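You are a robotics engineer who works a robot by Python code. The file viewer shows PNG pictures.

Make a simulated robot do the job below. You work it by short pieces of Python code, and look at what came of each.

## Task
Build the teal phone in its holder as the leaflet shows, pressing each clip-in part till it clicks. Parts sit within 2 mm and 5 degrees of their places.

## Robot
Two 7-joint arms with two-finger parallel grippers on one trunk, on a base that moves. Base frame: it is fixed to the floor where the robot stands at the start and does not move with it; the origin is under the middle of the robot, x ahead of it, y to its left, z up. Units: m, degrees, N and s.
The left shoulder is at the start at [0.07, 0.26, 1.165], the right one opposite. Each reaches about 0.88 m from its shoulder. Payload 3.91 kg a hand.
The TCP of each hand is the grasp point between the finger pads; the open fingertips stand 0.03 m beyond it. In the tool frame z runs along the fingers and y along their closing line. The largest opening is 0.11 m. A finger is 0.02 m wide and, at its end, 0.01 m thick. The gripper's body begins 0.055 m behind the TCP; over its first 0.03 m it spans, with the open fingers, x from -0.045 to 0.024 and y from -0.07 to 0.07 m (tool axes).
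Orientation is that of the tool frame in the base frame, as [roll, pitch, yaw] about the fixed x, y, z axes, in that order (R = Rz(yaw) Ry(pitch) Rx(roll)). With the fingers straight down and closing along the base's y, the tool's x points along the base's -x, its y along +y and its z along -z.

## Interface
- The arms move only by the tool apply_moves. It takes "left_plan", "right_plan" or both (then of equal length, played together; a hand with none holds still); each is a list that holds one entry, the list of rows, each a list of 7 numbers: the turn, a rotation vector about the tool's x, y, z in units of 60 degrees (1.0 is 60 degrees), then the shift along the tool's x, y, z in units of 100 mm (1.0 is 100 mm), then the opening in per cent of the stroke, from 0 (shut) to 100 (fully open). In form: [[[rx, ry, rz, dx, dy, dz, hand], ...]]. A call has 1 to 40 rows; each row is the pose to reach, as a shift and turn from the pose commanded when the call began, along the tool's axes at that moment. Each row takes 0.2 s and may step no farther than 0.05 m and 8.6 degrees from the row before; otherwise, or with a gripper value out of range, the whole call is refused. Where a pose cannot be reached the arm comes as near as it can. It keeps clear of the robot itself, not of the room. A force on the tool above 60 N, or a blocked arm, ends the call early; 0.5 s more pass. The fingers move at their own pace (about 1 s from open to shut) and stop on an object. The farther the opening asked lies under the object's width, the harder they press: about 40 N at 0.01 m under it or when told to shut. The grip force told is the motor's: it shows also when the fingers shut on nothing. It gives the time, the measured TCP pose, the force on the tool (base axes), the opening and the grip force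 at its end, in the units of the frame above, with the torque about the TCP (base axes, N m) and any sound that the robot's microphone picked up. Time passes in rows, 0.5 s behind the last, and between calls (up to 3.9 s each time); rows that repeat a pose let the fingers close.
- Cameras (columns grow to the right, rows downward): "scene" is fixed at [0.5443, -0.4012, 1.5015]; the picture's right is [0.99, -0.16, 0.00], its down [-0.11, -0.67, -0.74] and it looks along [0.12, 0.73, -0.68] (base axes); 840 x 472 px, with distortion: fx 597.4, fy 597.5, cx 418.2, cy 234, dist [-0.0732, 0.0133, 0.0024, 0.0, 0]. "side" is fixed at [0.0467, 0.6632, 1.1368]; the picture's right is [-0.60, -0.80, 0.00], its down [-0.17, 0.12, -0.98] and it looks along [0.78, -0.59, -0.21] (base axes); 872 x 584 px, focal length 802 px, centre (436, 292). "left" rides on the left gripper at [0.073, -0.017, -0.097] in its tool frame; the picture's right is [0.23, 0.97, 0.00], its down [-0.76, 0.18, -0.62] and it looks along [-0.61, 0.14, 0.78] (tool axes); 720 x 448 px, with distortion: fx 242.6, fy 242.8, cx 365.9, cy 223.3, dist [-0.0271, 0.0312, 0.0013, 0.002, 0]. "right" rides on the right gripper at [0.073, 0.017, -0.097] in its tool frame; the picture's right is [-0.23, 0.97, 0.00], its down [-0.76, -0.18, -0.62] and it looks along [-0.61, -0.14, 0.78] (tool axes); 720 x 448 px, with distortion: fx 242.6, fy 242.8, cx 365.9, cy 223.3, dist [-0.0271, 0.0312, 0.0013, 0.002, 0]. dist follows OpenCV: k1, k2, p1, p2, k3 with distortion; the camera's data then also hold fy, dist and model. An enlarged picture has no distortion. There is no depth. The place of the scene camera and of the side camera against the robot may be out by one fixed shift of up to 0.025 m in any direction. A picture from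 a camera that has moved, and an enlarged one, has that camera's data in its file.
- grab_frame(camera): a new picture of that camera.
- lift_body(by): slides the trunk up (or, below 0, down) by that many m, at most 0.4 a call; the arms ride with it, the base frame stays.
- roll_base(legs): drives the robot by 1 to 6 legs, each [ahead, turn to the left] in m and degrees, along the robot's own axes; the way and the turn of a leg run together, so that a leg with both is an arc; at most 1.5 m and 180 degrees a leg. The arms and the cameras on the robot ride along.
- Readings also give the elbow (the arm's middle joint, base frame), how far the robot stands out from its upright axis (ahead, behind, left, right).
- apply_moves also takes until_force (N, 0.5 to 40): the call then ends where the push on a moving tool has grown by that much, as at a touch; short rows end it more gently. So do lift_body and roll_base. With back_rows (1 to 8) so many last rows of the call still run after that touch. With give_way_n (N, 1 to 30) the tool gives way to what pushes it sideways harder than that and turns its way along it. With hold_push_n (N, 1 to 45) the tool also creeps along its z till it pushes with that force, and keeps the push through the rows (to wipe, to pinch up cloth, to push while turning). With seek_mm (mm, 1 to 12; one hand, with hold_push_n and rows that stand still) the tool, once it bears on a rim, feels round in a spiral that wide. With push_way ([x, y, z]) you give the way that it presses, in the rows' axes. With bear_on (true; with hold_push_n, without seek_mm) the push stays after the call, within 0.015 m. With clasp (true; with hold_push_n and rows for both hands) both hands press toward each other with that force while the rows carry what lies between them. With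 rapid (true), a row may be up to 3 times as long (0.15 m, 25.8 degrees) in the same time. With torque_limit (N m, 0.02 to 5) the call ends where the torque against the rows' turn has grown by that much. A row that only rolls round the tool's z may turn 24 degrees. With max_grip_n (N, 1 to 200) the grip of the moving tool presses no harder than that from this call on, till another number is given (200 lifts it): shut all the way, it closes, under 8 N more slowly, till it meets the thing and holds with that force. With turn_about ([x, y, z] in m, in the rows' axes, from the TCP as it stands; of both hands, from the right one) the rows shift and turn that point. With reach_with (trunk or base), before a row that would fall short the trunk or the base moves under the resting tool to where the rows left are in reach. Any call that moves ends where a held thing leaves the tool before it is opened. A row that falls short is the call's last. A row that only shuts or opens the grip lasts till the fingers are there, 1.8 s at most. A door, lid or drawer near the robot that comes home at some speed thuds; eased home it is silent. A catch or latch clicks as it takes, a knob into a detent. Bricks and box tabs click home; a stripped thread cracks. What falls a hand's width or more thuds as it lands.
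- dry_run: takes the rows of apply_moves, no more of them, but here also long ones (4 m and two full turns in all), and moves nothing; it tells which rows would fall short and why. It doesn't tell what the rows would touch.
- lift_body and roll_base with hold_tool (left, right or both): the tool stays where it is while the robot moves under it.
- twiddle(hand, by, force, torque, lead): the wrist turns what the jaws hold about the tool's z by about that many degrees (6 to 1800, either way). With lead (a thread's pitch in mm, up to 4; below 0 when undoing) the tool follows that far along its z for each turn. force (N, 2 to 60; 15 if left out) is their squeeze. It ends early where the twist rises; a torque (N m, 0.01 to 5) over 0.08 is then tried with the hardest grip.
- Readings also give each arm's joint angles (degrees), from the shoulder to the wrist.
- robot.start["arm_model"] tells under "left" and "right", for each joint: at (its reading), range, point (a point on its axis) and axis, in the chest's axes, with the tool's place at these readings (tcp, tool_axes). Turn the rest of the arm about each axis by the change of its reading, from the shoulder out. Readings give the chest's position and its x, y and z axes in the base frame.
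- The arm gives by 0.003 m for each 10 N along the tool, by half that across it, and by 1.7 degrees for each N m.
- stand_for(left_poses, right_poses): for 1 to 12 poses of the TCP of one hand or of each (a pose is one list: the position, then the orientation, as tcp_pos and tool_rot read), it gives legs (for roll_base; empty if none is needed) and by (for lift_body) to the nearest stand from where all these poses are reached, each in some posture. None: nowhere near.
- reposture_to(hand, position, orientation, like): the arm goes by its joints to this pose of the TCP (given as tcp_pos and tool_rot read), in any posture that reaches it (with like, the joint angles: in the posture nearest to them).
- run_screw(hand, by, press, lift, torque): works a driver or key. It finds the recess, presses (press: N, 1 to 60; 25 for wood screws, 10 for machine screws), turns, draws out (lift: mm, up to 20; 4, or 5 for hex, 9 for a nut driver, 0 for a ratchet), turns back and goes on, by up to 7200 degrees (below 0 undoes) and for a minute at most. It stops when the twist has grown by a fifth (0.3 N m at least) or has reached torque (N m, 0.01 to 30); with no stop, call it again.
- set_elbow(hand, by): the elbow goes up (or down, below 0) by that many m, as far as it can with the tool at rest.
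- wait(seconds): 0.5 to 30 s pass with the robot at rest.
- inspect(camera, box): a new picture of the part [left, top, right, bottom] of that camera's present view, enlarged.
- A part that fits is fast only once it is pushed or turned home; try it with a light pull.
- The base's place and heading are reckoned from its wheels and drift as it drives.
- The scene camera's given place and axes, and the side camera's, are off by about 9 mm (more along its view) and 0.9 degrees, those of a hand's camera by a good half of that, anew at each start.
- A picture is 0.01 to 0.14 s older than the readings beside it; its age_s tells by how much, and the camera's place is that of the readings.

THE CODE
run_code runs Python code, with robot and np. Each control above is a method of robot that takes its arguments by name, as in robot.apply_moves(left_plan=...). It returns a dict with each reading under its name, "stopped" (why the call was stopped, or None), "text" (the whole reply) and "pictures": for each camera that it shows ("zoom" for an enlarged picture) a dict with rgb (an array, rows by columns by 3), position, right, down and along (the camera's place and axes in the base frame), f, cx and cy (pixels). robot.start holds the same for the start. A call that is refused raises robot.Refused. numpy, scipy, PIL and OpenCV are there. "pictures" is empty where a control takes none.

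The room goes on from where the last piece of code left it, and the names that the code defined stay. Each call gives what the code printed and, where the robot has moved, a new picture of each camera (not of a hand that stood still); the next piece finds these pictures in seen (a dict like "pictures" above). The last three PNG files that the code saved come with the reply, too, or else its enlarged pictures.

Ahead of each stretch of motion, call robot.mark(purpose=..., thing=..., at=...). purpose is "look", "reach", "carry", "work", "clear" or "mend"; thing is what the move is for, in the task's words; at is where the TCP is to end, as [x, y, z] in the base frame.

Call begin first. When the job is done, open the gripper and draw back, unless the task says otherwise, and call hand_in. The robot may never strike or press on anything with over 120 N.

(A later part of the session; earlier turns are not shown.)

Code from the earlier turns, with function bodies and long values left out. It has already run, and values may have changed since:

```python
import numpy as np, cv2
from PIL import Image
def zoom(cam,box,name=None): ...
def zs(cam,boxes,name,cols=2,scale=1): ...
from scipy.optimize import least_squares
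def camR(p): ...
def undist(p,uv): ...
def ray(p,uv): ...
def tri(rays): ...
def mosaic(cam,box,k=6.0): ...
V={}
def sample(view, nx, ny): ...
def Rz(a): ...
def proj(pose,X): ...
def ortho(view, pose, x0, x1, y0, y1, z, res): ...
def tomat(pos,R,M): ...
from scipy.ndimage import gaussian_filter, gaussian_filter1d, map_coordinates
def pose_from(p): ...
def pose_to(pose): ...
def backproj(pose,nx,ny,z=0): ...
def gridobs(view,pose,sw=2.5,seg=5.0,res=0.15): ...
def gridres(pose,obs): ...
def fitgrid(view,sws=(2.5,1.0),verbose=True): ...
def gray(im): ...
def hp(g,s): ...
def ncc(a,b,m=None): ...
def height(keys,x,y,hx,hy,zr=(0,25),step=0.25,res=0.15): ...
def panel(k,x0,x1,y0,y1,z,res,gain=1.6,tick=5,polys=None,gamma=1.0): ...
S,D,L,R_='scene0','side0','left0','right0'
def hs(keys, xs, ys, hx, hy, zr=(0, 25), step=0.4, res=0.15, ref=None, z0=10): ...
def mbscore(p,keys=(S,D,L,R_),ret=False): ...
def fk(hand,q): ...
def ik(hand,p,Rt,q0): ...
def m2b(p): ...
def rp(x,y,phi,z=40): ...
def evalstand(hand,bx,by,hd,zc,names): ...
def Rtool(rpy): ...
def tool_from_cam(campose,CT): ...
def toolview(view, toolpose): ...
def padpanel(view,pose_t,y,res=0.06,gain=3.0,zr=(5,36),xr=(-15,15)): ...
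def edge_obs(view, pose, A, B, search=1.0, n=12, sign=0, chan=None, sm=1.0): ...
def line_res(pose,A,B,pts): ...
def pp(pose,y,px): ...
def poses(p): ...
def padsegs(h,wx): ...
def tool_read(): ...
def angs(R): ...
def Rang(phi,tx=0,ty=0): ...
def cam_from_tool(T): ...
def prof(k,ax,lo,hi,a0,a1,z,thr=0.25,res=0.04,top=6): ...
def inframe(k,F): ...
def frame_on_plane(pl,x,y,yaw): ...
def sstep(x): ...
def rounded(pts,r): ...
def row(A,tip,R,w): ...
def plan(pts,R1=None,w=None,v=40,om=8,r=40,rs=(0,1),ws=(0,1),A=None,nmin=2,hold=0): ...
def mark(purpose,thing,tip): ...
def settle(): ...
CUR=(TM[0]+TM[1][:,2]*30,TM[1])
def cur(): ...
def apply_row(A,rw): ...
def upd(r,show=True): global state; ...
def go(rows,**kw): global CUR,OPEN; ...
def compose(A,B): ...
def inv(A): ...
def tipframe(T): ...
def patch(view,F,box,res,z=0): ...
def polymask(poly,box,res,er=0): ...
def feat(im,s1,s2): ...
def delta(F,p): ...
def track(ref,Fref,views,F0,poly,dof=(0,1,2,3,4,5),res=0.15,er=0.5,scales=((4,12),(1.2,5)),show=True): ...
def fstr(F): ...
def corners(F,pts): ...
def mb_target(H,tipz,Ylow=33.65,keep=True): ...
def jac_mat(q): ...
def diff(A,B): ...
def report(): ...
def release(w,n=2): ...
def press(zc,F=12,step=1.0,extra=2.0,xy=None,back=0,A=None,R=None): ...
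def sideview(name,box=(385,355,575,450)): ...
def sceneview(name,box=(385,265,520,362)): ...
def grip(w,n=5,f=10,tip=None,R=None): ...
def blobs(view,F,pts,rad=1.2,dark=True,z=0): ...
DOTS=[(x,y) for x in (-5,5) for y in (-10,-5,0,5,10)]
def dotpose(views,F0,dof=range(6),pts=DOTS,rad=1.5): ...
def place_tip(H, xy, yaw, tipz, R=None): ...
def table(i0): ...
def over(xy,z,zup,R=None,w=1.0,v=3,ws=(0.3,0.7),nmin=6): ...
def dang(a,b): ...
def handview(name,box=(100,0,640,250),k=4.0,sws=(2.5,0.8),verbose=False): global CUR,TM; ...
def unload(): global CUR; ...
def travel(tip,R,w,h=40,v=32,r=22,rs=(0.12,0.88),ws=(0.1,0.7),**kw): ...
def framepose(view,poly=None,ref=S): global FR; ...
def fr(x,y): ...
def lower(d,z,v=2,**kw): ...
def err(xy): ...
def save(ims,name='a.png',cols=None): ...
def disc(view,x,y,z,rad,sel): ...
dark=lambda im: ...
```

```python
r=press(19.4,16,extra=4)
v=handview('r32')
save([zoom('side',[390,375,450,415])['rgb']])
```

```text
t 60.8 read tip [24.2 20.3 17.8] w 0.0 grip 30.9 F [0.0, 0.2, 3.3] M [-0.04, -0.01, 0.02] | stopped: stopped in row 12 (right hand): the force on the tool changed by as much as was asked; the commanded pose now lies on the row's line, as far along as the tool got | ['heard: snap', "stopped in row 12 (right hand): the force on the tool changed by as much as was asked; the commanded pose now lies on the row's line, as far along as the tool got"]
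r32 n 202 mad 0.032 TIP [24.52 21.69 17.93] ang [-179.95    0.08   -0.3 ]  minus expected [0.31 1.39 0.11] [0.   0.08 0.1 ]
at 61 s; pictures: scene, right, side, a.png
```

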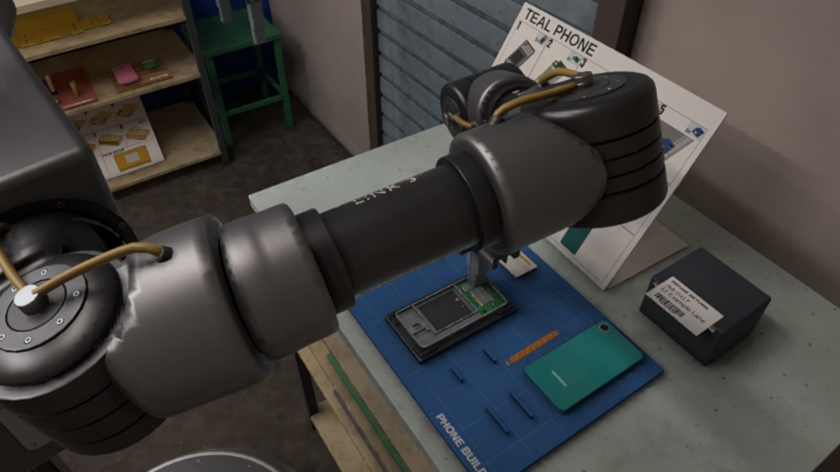

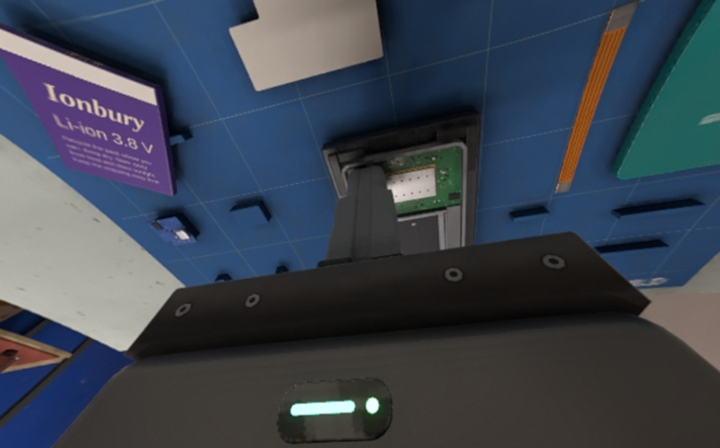

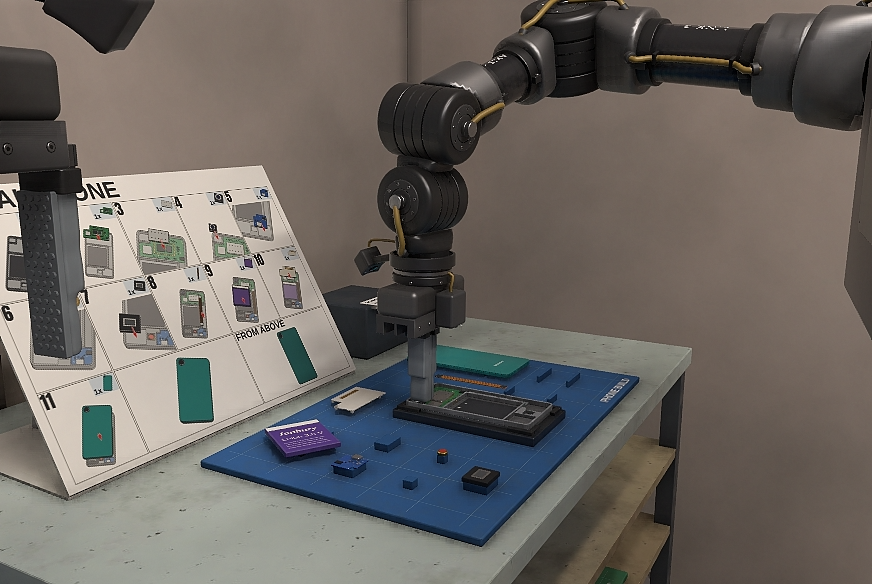

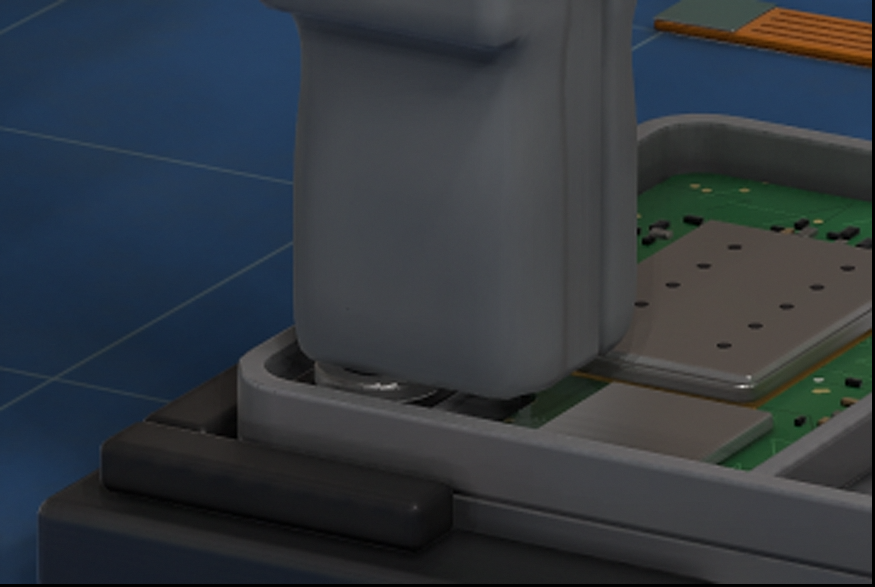

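```python
unload()
PB0=(np.array([10.1,180.05,9.2]),Rz(90))   # its own axes as they will lie in the phone
PBOUT=[(12.95,7.5),(12.95,-12.6),(-12.95,-12.6),(-12.95,12.6),(7.7,12.6),(7.7,7.5)]
mark('reach','port board',[10.1,180.0,7.5])
r=travel([10.1,179.5,12.0],Rang(-90),34,h=48)
v=handview('r33',box=(130,0,670,250))
for nm,args in dict(xp=(0,11,15,-10,4,0),xm=(0,-15,-11,7,11,0),yp=(1,11,15,-10,4,0),ym=(1,-15,-11,-10,0,0)).items():
    print(nm,' | '.join(k+': '+prof(inframe(k,PB0),*args,top=2) for k in ('r33','r25','r1',S,D)))
save([panel(inframe('r33',PB0),-18,18,-24,24,0,0.07,gain=2.0,tick=2,polys=[PBOUT],gamma=0.8),panel(inframe('r25',PB0),-18,18,-24,24,0,0.07,gain=2.0,tick=2,polys=[PBOUT],gamma=0.8)])
```

```text
rows 17
t 64.4 read tip [  9.1 178.2  13. ] w 0.0339 grip 0.1 F [-0.3, 0.9, 0.2] M [0.02, 0.01, -0.03] | stopped: None | []
r33 n 142 mad 0.012 TIP [  9.53 179.33  12.67] ang [-89.86  -0.31   0.25]  minus expected [-0.57 -0.17  0.67] [ 0.14 -0.31  0.25]
xp r33: 13.08- 14.88+ | r25: 12.96- 14.00+ | r1: 11.88- 12.92- | scene0: 11.88- 12.80+ | side0: 13.04-
xm r33: -12.48- -11.60- | r25: -14.00- -12.76+ | r1: -12.76+ -11.72- | scene0: -12.72+ -11.80- | side0: -13.24+ -12.72-
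yp r33: 12.40+ 13.96+ | r25: 12.56- 14.36+ | r1: 12.16+ 12.60- | scene0: 12.64- 13.20+ | side0: 12.60-
ym r33: -12.76+ | r25: -14.08- -12.76+ | r1: -14.52- -12.72+ | scene0: -12.64+ | side0: -12.60+
at 64 s; pictures: scene, right, side, a.png
```

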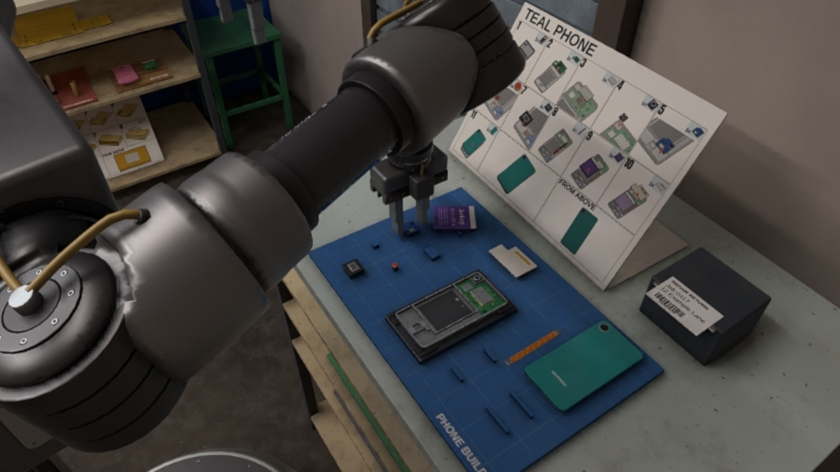

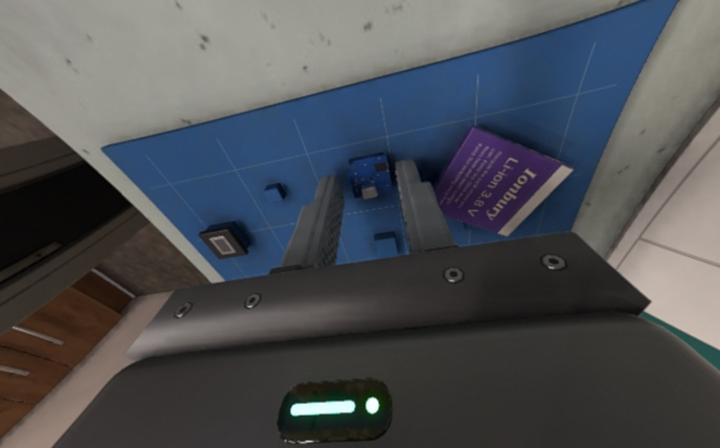

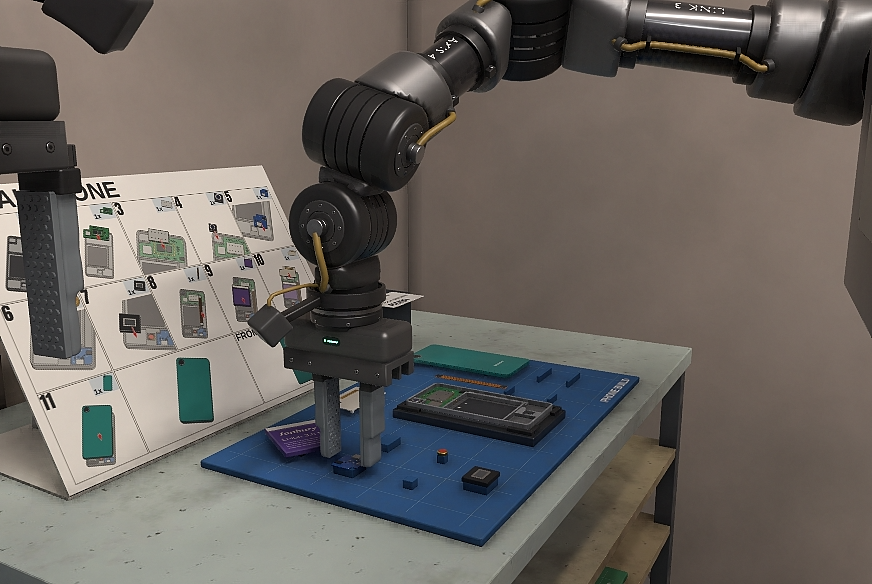

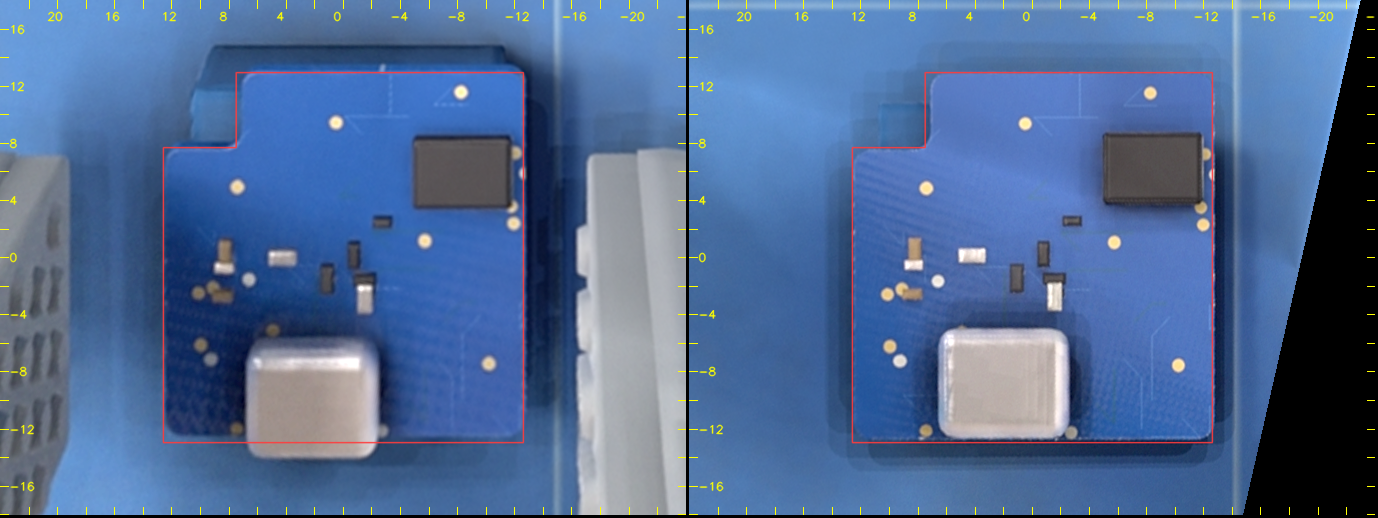

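```python
PB0=(PB0[0]+PB0[1]@[0.12,-0.06,0],PB0[1]); PBOUT=[(12.83,7.2),(12.83,-12.6),(-12.83,-12.6),(-12.83,12.6),(7.6,12.6),(7.6,7.2)]
sceneview('c33'); framepose('c33')
print('lens',disc('c33',29.1,27,17.9,4.3,dark))
mark('reach','port board',[10.15,179.5,7.3])
r=grip(23.0,n=7,f=8,tip=[10.0,179.4,7.3])
v=handview('r34',box=(130,0,670,250))
PBM=[(12.5,6.8),(12.5,-4),(2.5,-4),(2.5,-11),(-12,-11),(-12,-4),(-4.5,-4),(-4.5,11),(7,11),(7,6.8)]
PB=track('r33',PB0,'r34',PB0,PBM,er=0.2,res=0.1,scales=((5,15),(1.5,6)))
save([panel(inframe('r34',PB),-18,18,-24,24,0,0.07,gain=2.0,tick=2,polys=[PBOUT],gamma=0.8),zoom('side',[320,445,380,485])['rgb']])
```

```text
track d [-0.03  0.09  0.    0.    0.    0.03] ncc 0.99 -> pos [ 0.3   0.19 18.5 ] roll/pitch/yaw [0.   0.   0.02]
lens [29.3   27.165  6.241  6.263]
t 66.7 read tip [ 10.1 177.8   7.4] w 0.0247 grip 7.9 F [0.6, -0.4, -0.3] M [-0.05, -0.07, -0.01] | stopped: None | ['right_mean force: [0.17, 0.16, 0.07]']
r34 n 131 mad 0.015 TIP [  9.91 178.86   6.8 ] ang [-89.82  -0.22   0.21]  minus expected [-0.09 -0.54 -0.5 ] [ 0.03  0.09 -0.04]
track d [-0.88  0.3   0.52 -1.09  0.74  0.09] ncc 0.93 -> pos [  9.86 179.29   9.72] roll/pitch/yaw [-1.09  0.74 90.08]
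at 67 s; pictures: scene, right, side, a.png
```

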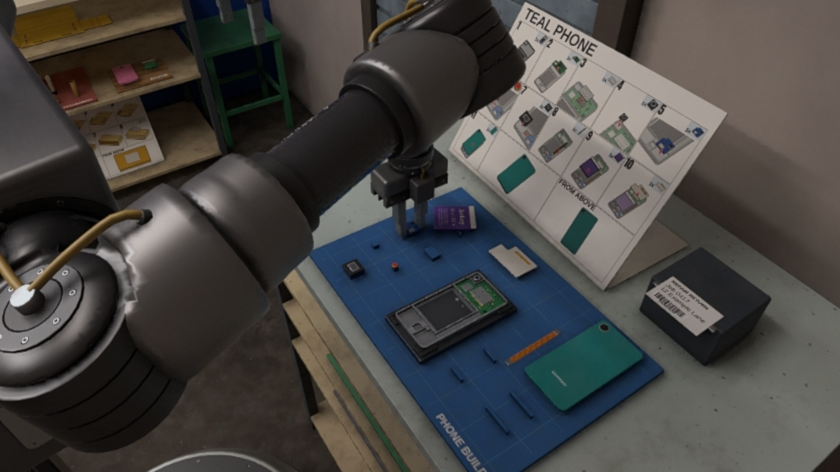

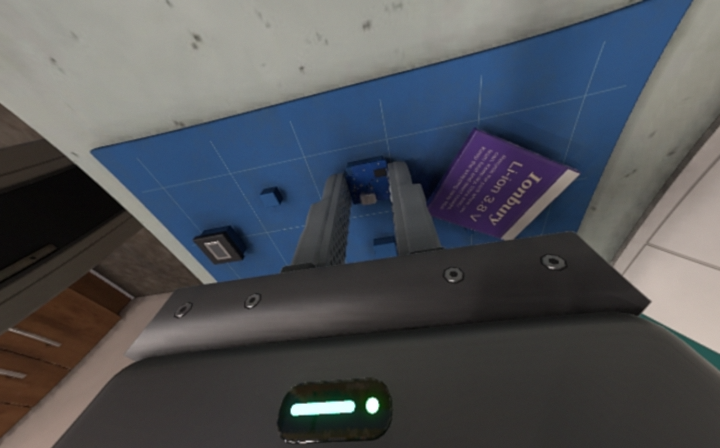

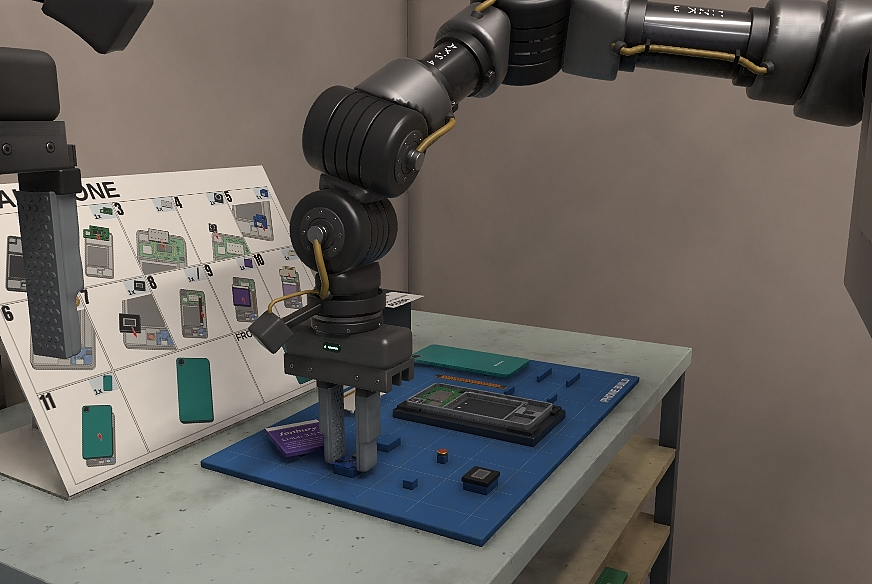

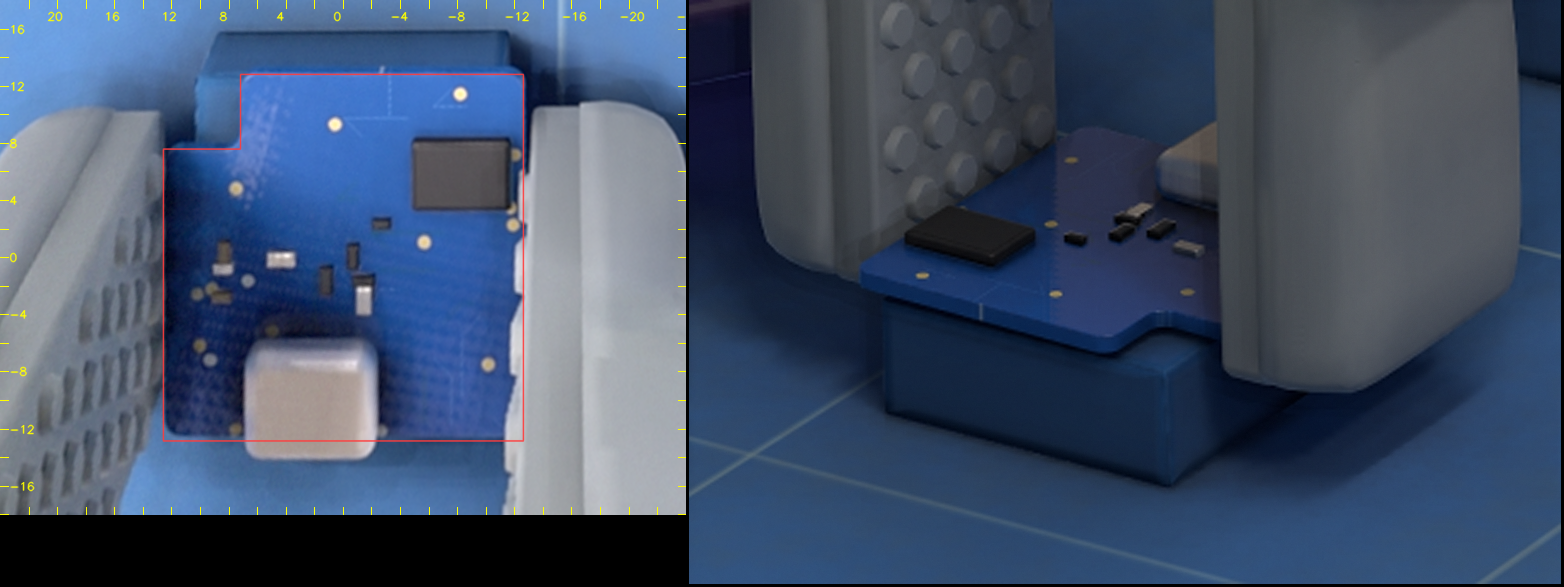

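```python
def dotpose(views,F0,dof=range(6),pts=DOTS,rad=1.5,dark=True,use=None):
    dof=list(dof); P=np.c_[np.array(pts,float),np.zeros(len(pts))]
    for it in range(2):
        obs=[(V[k],blobs(k,F0,pts,rad if it==0 else 1.0,dark)) for k in views]
        if use:
            for k,(v,o) in zip(views,obs):
                if k in use: o[[i for i in range(len(pts)) if i not in use[k]]]=np.nan
        def full(p): q=np.zeros(6); q[dof]=p; return q
        def f(p):
            F=delta(F0,full(p)); W=F[0]+P@F[1].T
            return np.nan_to_num(np.concatenate([((np.stack(proj(v['pose'],W),1)-o)*np.linalg.norm(v['pose'][0]-F[0])).ravel() for v,o in obs]))
        r=least_squares(f,np.zeros(len(dof)),loss='soft_l1',f_scale=0.05); F0=delta(F0,full(r.x))
    print('dots',fstr(F0),'rms %.3f'%np.sqrt(np.mean(r.fun**2))); return F0
PD=[(11.4,-8.2),(9.3,0.55),(4.8,7.45),(1.0,-5.7),(-7.6,-10.15),(-6.3,10.0)]
o=blobs('r25',PB0,PD,1.0,False); w=inframe('r25',PB0); PD=backproj(w['pose'],o[:,0],o[:,1],0)[:,:2]; print(np.round(PD,2).tolist())
Fa=dotpose(['r25','r33',S,D],PB0,pts=PD,dark=False,rad=1.0)
sideview('s34',(320,440,400,490))
PB=dotpose(['r34','s34'],PB,pts=PD,dark=False,rad=1.0,use={'s34':[0,1,2,3,4]})
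HELD=compose(inv(CUR),PB)
PBT=fr(-92.55,-20.68)
TT=place_tip(HELD,PBT,0,22.5,R=Rang(-180)); print(TT[0],angs(TT[1]))
mark('carry','port board',[TT[0][0],TT[0][1],19])
r=travel(TT[0],TT[1],None,h=45,v=30)
v=handview('r35')
PB=dotpose(['r35'],compose(CUR,HELD),pts=PD,dark=False,rad=1.0,dof=(0,1,5)); e=err(PBT)
save([panel('r35',-112,-72,-42,2,17.5,0.07,gain=2.2,tick=2,gamma=0.8)])
```

```text
[[11.4, -8.2], [9.26, 0.55], [4.74, 7.47], [0.94, -5.67], [-7.65, -10.17], [-6.76, 9.67]]
dots pos [ 10.17 180.15   9.15] roll/pitch/yaw [ 0.12 -0.07 90.17] rms 0.100
dots pos [  9.87 179.49   9.93] roll/pitch/yaw [-0.96  0.01 90.07] rms 0.113
[-92.86415812 -20.5834111   22.5       ] [-179.88716598    0.            0.        ]
rows 18
t 70.7 read tip [-91.4 -22.6  21.9] w 0.0247 grip 8.1 F [-0.1, -0.4, 0.1] M [0.0, -0.03, -0.02] | stopped: None | []
r35 n 192 mad 0.028 TIP [-92.89 -19.87  22.39] ang [179.9   -0.04   0.08]  minus expected [-0.02  0.71 -0.11] [-0.22 -0.04  0.08]
dots pos [-92.26 -19.84  25.52] roll/pitch/yaw [-1.22 -0.13 -0.04] rms 0.183
part pos [-92.26 -19.82  25.52] roll/pitch/yaw [-1.22 -0.13 -0.22] error [-0.02  0.71]
at 71 s; pictures: scene, right, side, a.png
```

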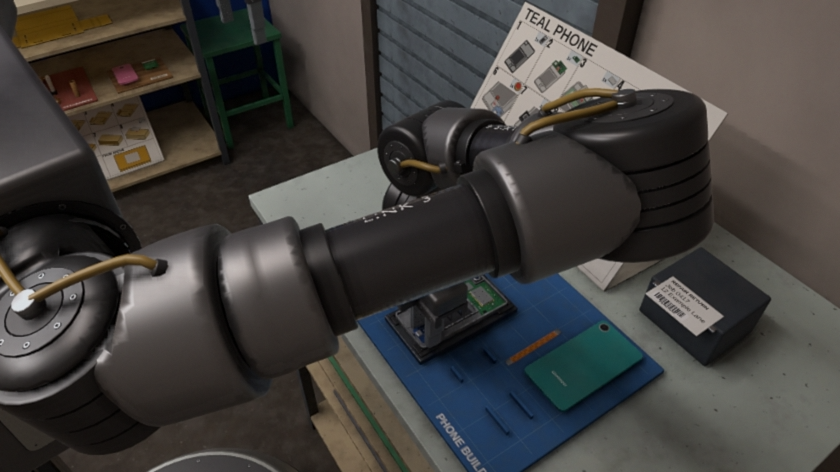

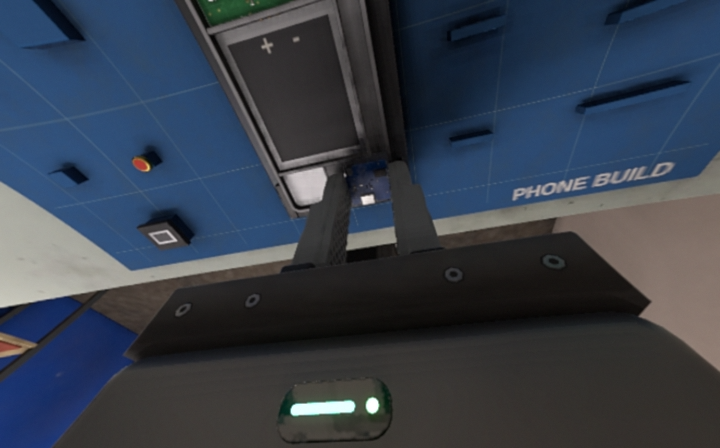

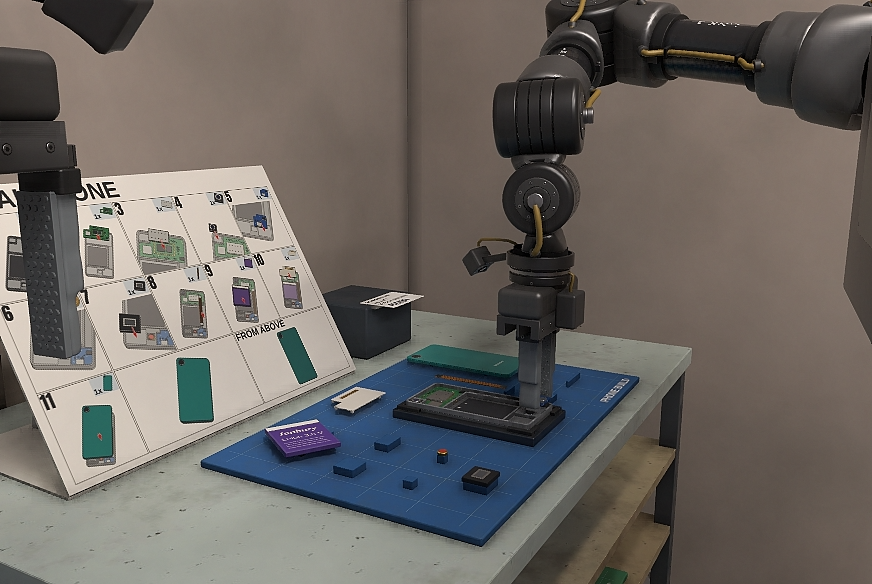

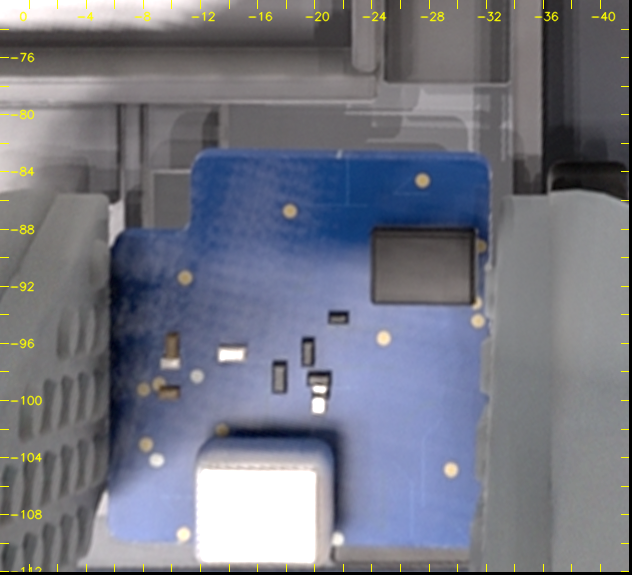

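```python
PD=PD[:5]
r=lower((0.0,-0.5),19.1); upd(robot.wait(seconds=0.5),False)
v=handview('r36'); e=err(PBT)
```

```text
t 71.6 read tip [-92.7 -22.   19.8] w 0.0247 grip 8.0 F [-0.7, -0.2, 0.8] M [-0.02, 0.01, -0.01] | stopped: None | []
r36 n 184 mad 0.026 TIP [-92.95 -20.72  18.98] ang [179.89  -0.04   0.09]  minus expected [-0.06 -0.34 -0.12] [-0.01  0.    0.01]
part pos [-92.31 -20.66  22.11] roll/pitch/yaw [-1.22 -0.12 -0.22] error [-0.08 -0.13]
at 72 s; pictures: scene, right, side, a.png
```

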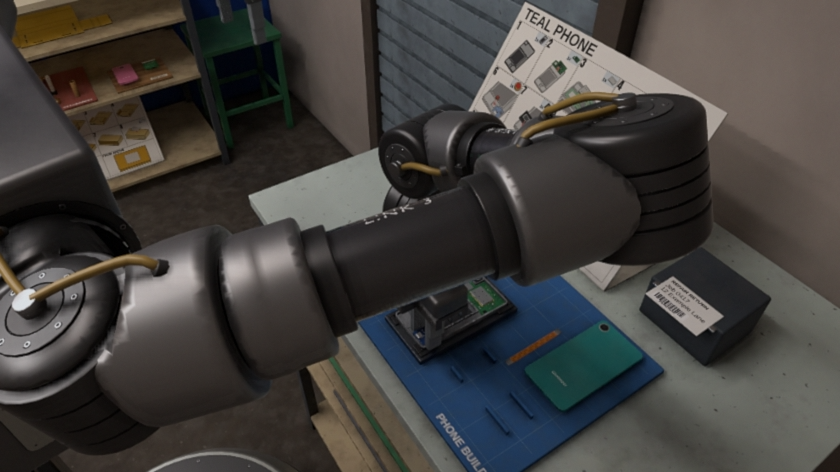

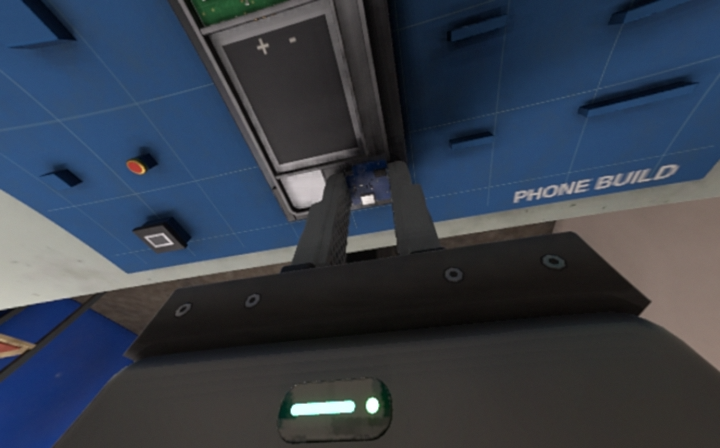

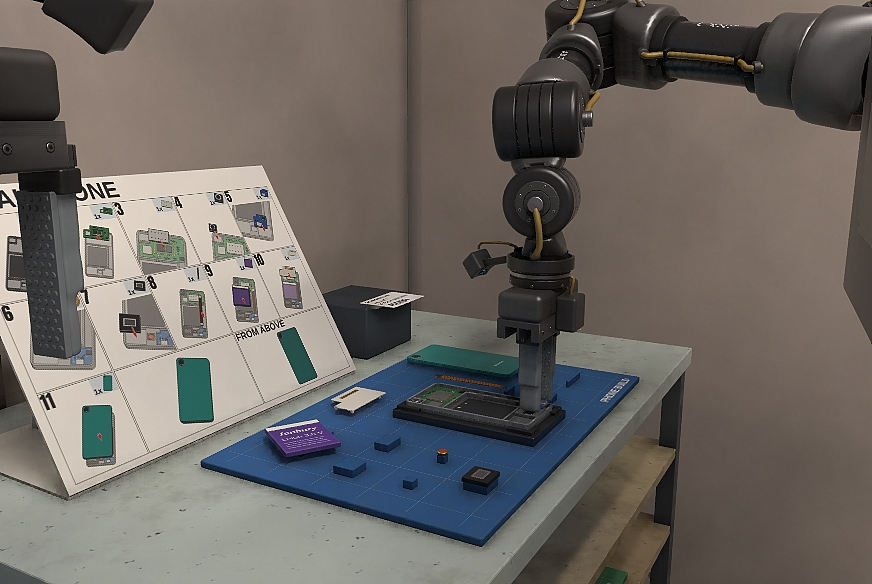

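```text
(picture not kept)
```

```python
mark('clear','port board',cur()[0])
r=release(30)
v=handview('r37'); sceneview('c37',(385,290,470,362))
PB=dotpose(['r37'],(np.r_[PBT,14.6],np.eye(3)),pts=PD,dark=False,rad=1.6)
save([panel('r37',-112,-72,-42,2,PB[0][2],0.07,gain=2.2,tick=2,gamma=0.8),panel('c37',-112,-72,-42,2,PB[0][2],0.07,gain=2.2,tick=2,gamma=0.8)])
```

```text
t 72.9 read tip [-92.4 -21.6  19.3] w 0.0297 grip 0.1 F [1.5, 0.0, 1.1] M [0.02, 0.02, -0.01] | stopped: None | ['right_mean force: [0.27, 0.06, 0.14]']
r37 n 183 mad 0.028 TIP [-92.84 -20.6   18.81] ang [179.89  -0.05   0.1 ]  minus expected [ 0.11  0.12 -0.17] [ 0.   -0.01  0.01]
dots pos [-92.51 -20.61  13.41] roll/pitch/yaw [ 0.47 -0.    0.1 ] rms 0.039
at 73 s; pictures: scene, right, side, a.png
```

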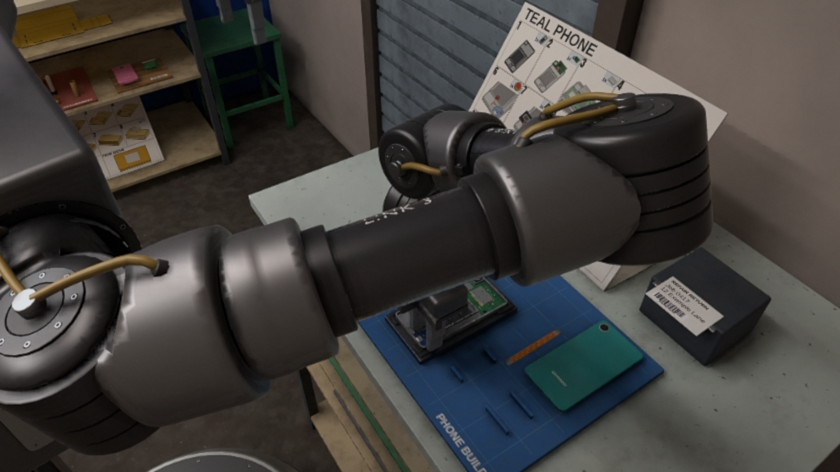

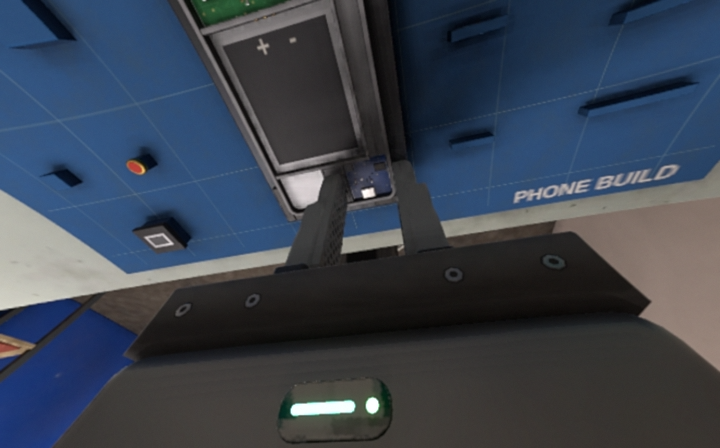

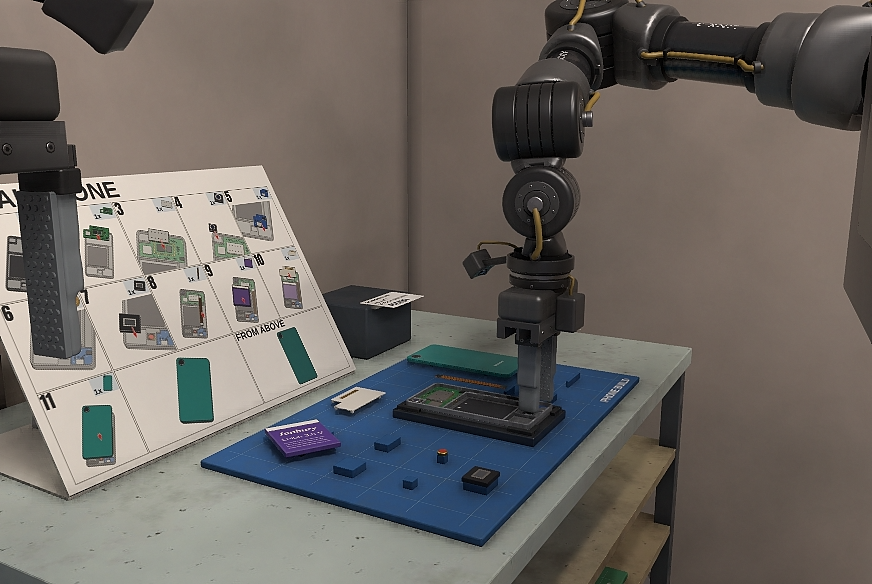

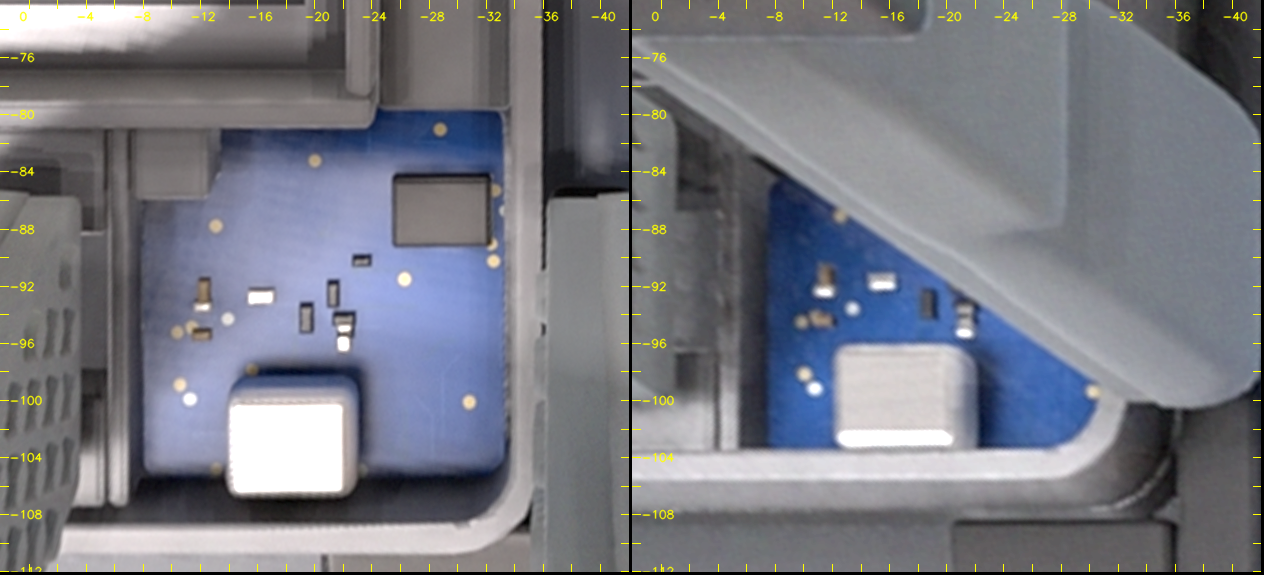

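```python
red=lambda im: (im[...,0]>im[...,1]*1.6)&(im[...,0]>im[...,2]*1.6)
for k in ('r1','r25','r35',S,D): print(k,disc(k,-55,120.1,11.6,6,red))
mark('reach','vibration motor',[-55,120.1,9.4])
r=travel([-55,120.1,13.5],Rang(-180),19,h=42)
v=handview('r38',box=(150,0,690,250))
print(disc('r38',-55,120.1,11.6,6,red))
sceneview('c38'); framepose('c38',poly=[(-12,37),(-12,-37),(-78,-37),(-78,0),(-109,0),(-109,37)])
PB=dotpose(['r37','c38'],(np.array([-92.1,-20.6,14.2]),np.eye(3)),pts=PD,dark=False,rad=1.0)
```

```text
r1 [-54.839 120.132   7.316   7.332]
r25 [-54.92  120.07    7.166   7.209]
r35 [-54.813 120.007   7.209   7.309]
scene0 [-54.881 120.278   7.638   7.862]
side0 [-54.828 120.145   7.526   7.989]
rows 10
t 75.1 read tip [-55.7 117.9  14.9] w 0.0189 grip 0.0 F [-0.7, -0.5, -0.1] M [0.03, 0.0, 0.02] | stopped: None | []
r38 n 163 mad 0.017 TIP [-55.44 119.45  14.73] ang [179.92   0.02  -0.14]  minus expected [-0.44 -0.65  1.23] [-0.08  0.02 -0.14]
[-54.878 120.208   6.945   6.967]
track d [ 0. -0.  0.  0.  0. -0.] ncc 0.99 -> pos [ 0.31  0.19 18.5 ] roll/pitch/yaw [0.   0.   0.02]
dots pos [-92.16 -20.63  14.23] roll/pitch/yaw [ 0.02 -0.31  0.21] rms 0.063
at 75 s; pictures: scene, right, side, a.png
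```

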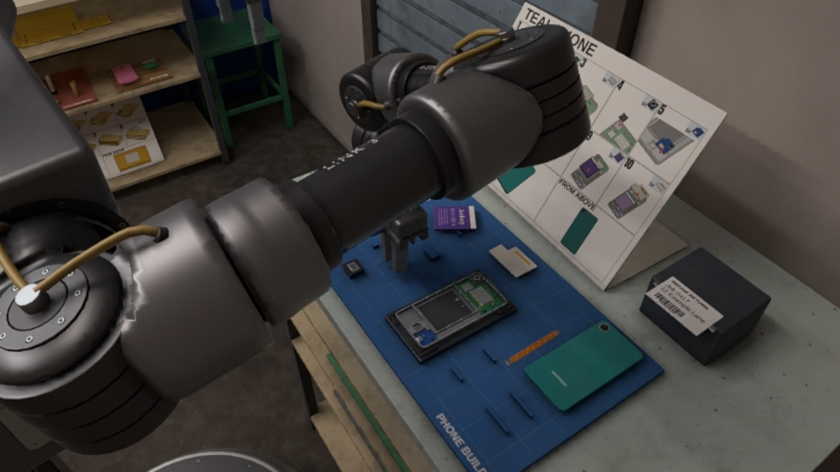

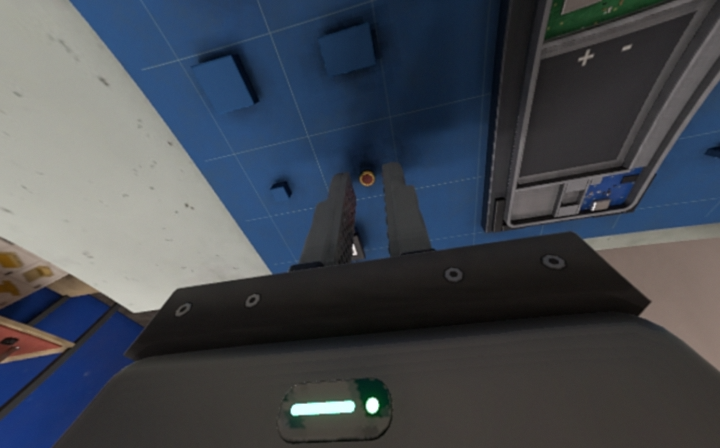

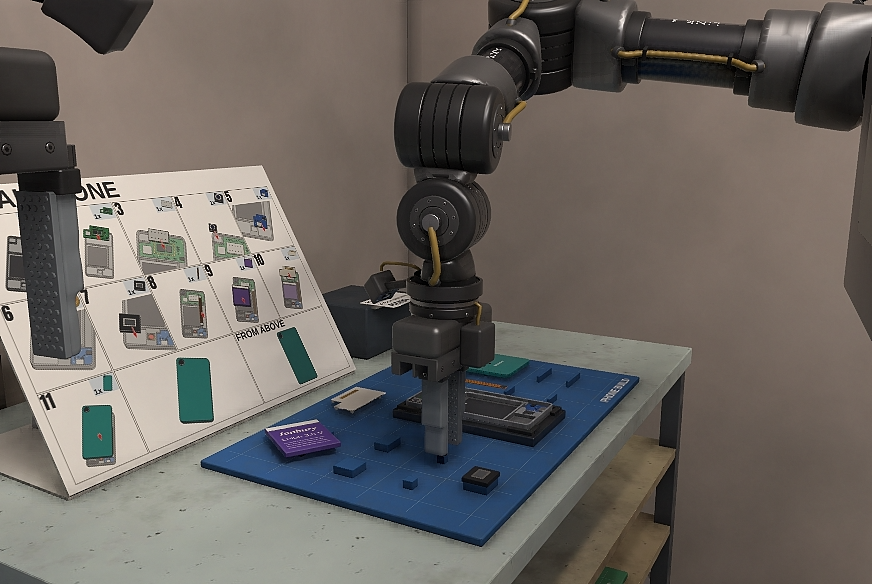

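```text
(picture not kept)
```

```python
mark('reach','vibration motor',[-54.9,120.1,9.4])
r=grip(8.2,n=7,f=8,tip=[-55.1,119.9,9.55])
v=handview('r39',box=(150,0,690,250))
print(disc('r39',-55,120.1,11.6,6,red))
save([panel('r39',-67,-43,105,135,11.6,0.06,gain=2.5,tick=2,gamma=0.8),zoom('side',[415,435,475,475])['rgb']])
```

```text
t 77.2 read tip [-55.5 120.    7.6] w 0.0085 grip 24.6 F [0.0, -0.6, -0.4] M [-0.01, -0.01, 0.04] | stopped: None | ['right_mean force: [0.12, 0.17, 0.02]']
r39 n 160 mad 0.019 TIP [-55.42 120.7    8.24] ang [179.93   0.18  -0.12]  minus expected [-0.32  0.8  -1.31] [0.01 0.15 0.02]
[-54.843 120.768   6.864   8.466]
at 77 s; pictures: scene, right, side, a.png
```

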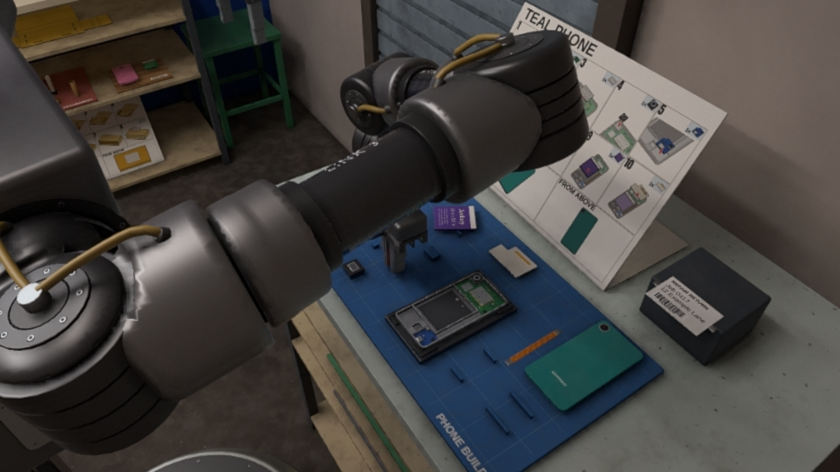

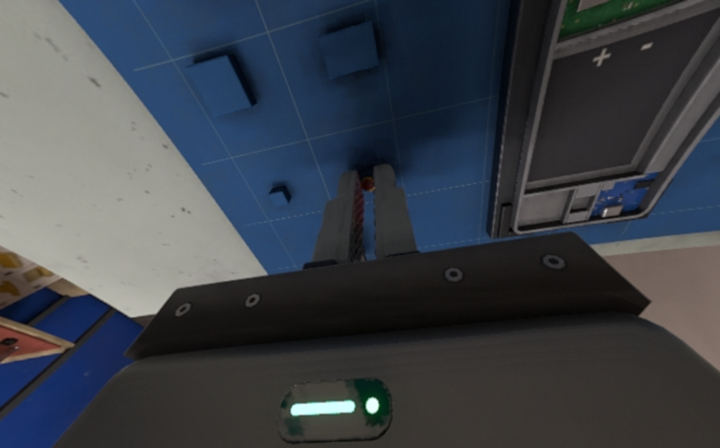

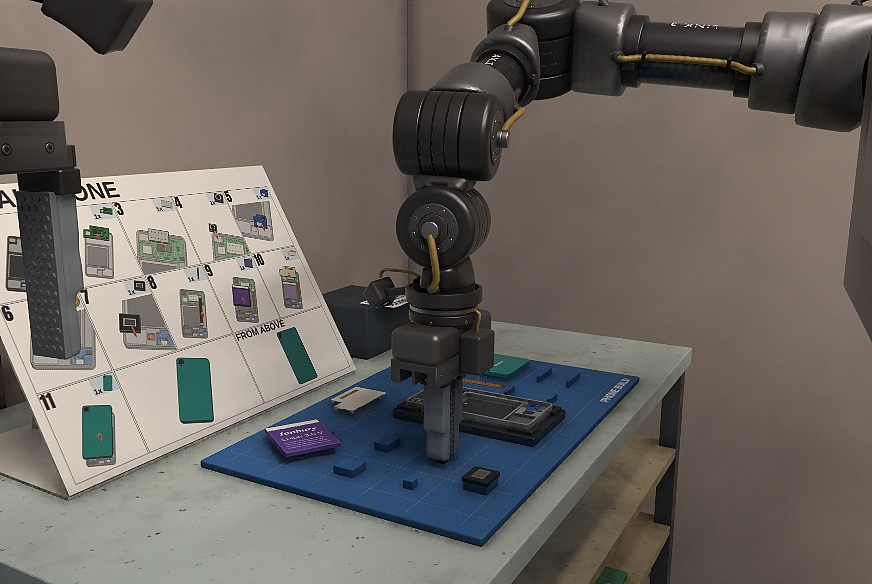

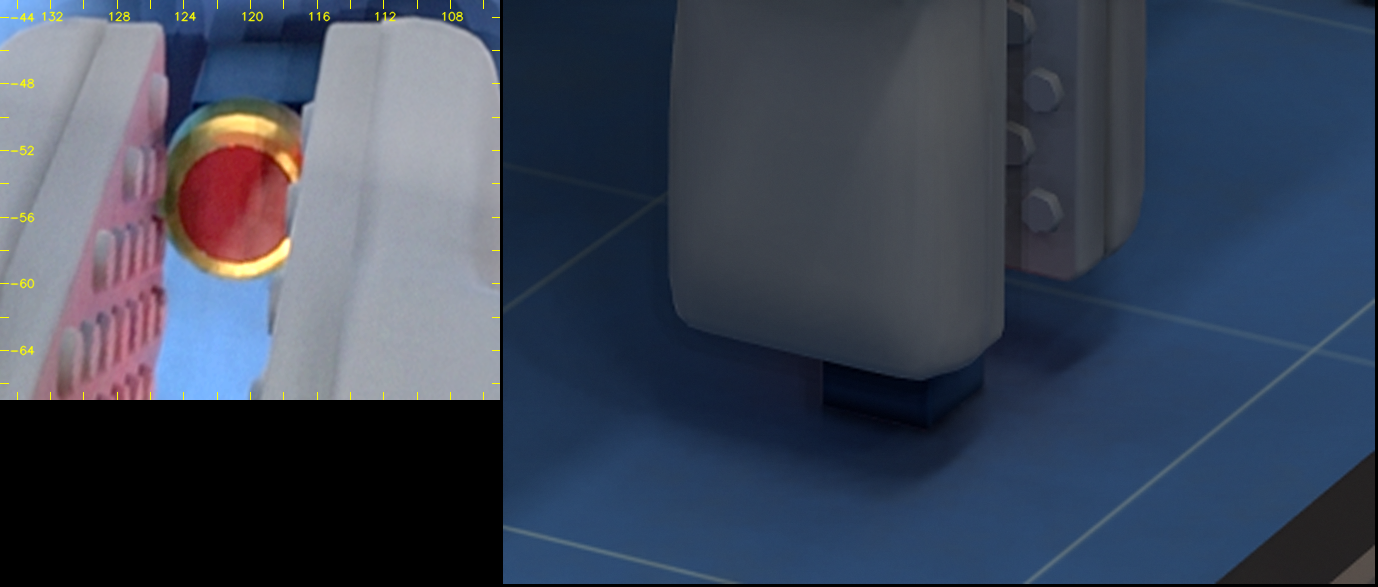

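```python
HELD=compose(inv(CUR),(np.array([-55.0,120.68,11.8]),np.eye(3)))
VT=fr(-92.65,-0.82)
TT=place_tip(HELD,VT,0,21.5); print(TT[0],angs(TT[1]))
mark('carry','vibration motor',[TT[0][0],TT[0][1],17.6])
r=travel(TT[0],CUR[1],None,h=38,v=28); upd(robot.wait(seconds=0.5),False)
v=handview('r40'); e=err(VT)
F=compose(CUR,HELD)
circ=lambda r_:[(r_*np.cos(a),r_*np.sin(a)) for a in np.linspace(0,6.283,40)]
save([panel(inframe('r40',F),-12,12,-15,15,0,0.06,gain=2.5,tick=2,gamma=0.8,polys=[circ(3.6)]),zoom('side',[495,385,555,425])['rgb']])
```

```text
[-92.75932988  -0.64771634  21.5       ] [179.93158973   0.17758512  -0.12295811]
rows 10
t 79.5 read tip [-92.3  -2.8  21.9] w 0.0085 grip 25.2 F [0.3, -0.2, 0.3] M [-0.01, 0.01, 0.01] | stopped: None | []
r40 n 204 mad 0.036 TIP [-91.99  -1.34  21.87] ang [179.91   0.25  -0.06]  minus expected [ 0.77 -0.69  0.37] [-0.02  0.07  0.07]
part pos [-91.57  -1.36  25.42] roll/pitch/yaw [ 0.07  0.07 -0.02] error [ 0.77 -0.7 ]
at 80 s; pictures: scene, right, side, a.png
```

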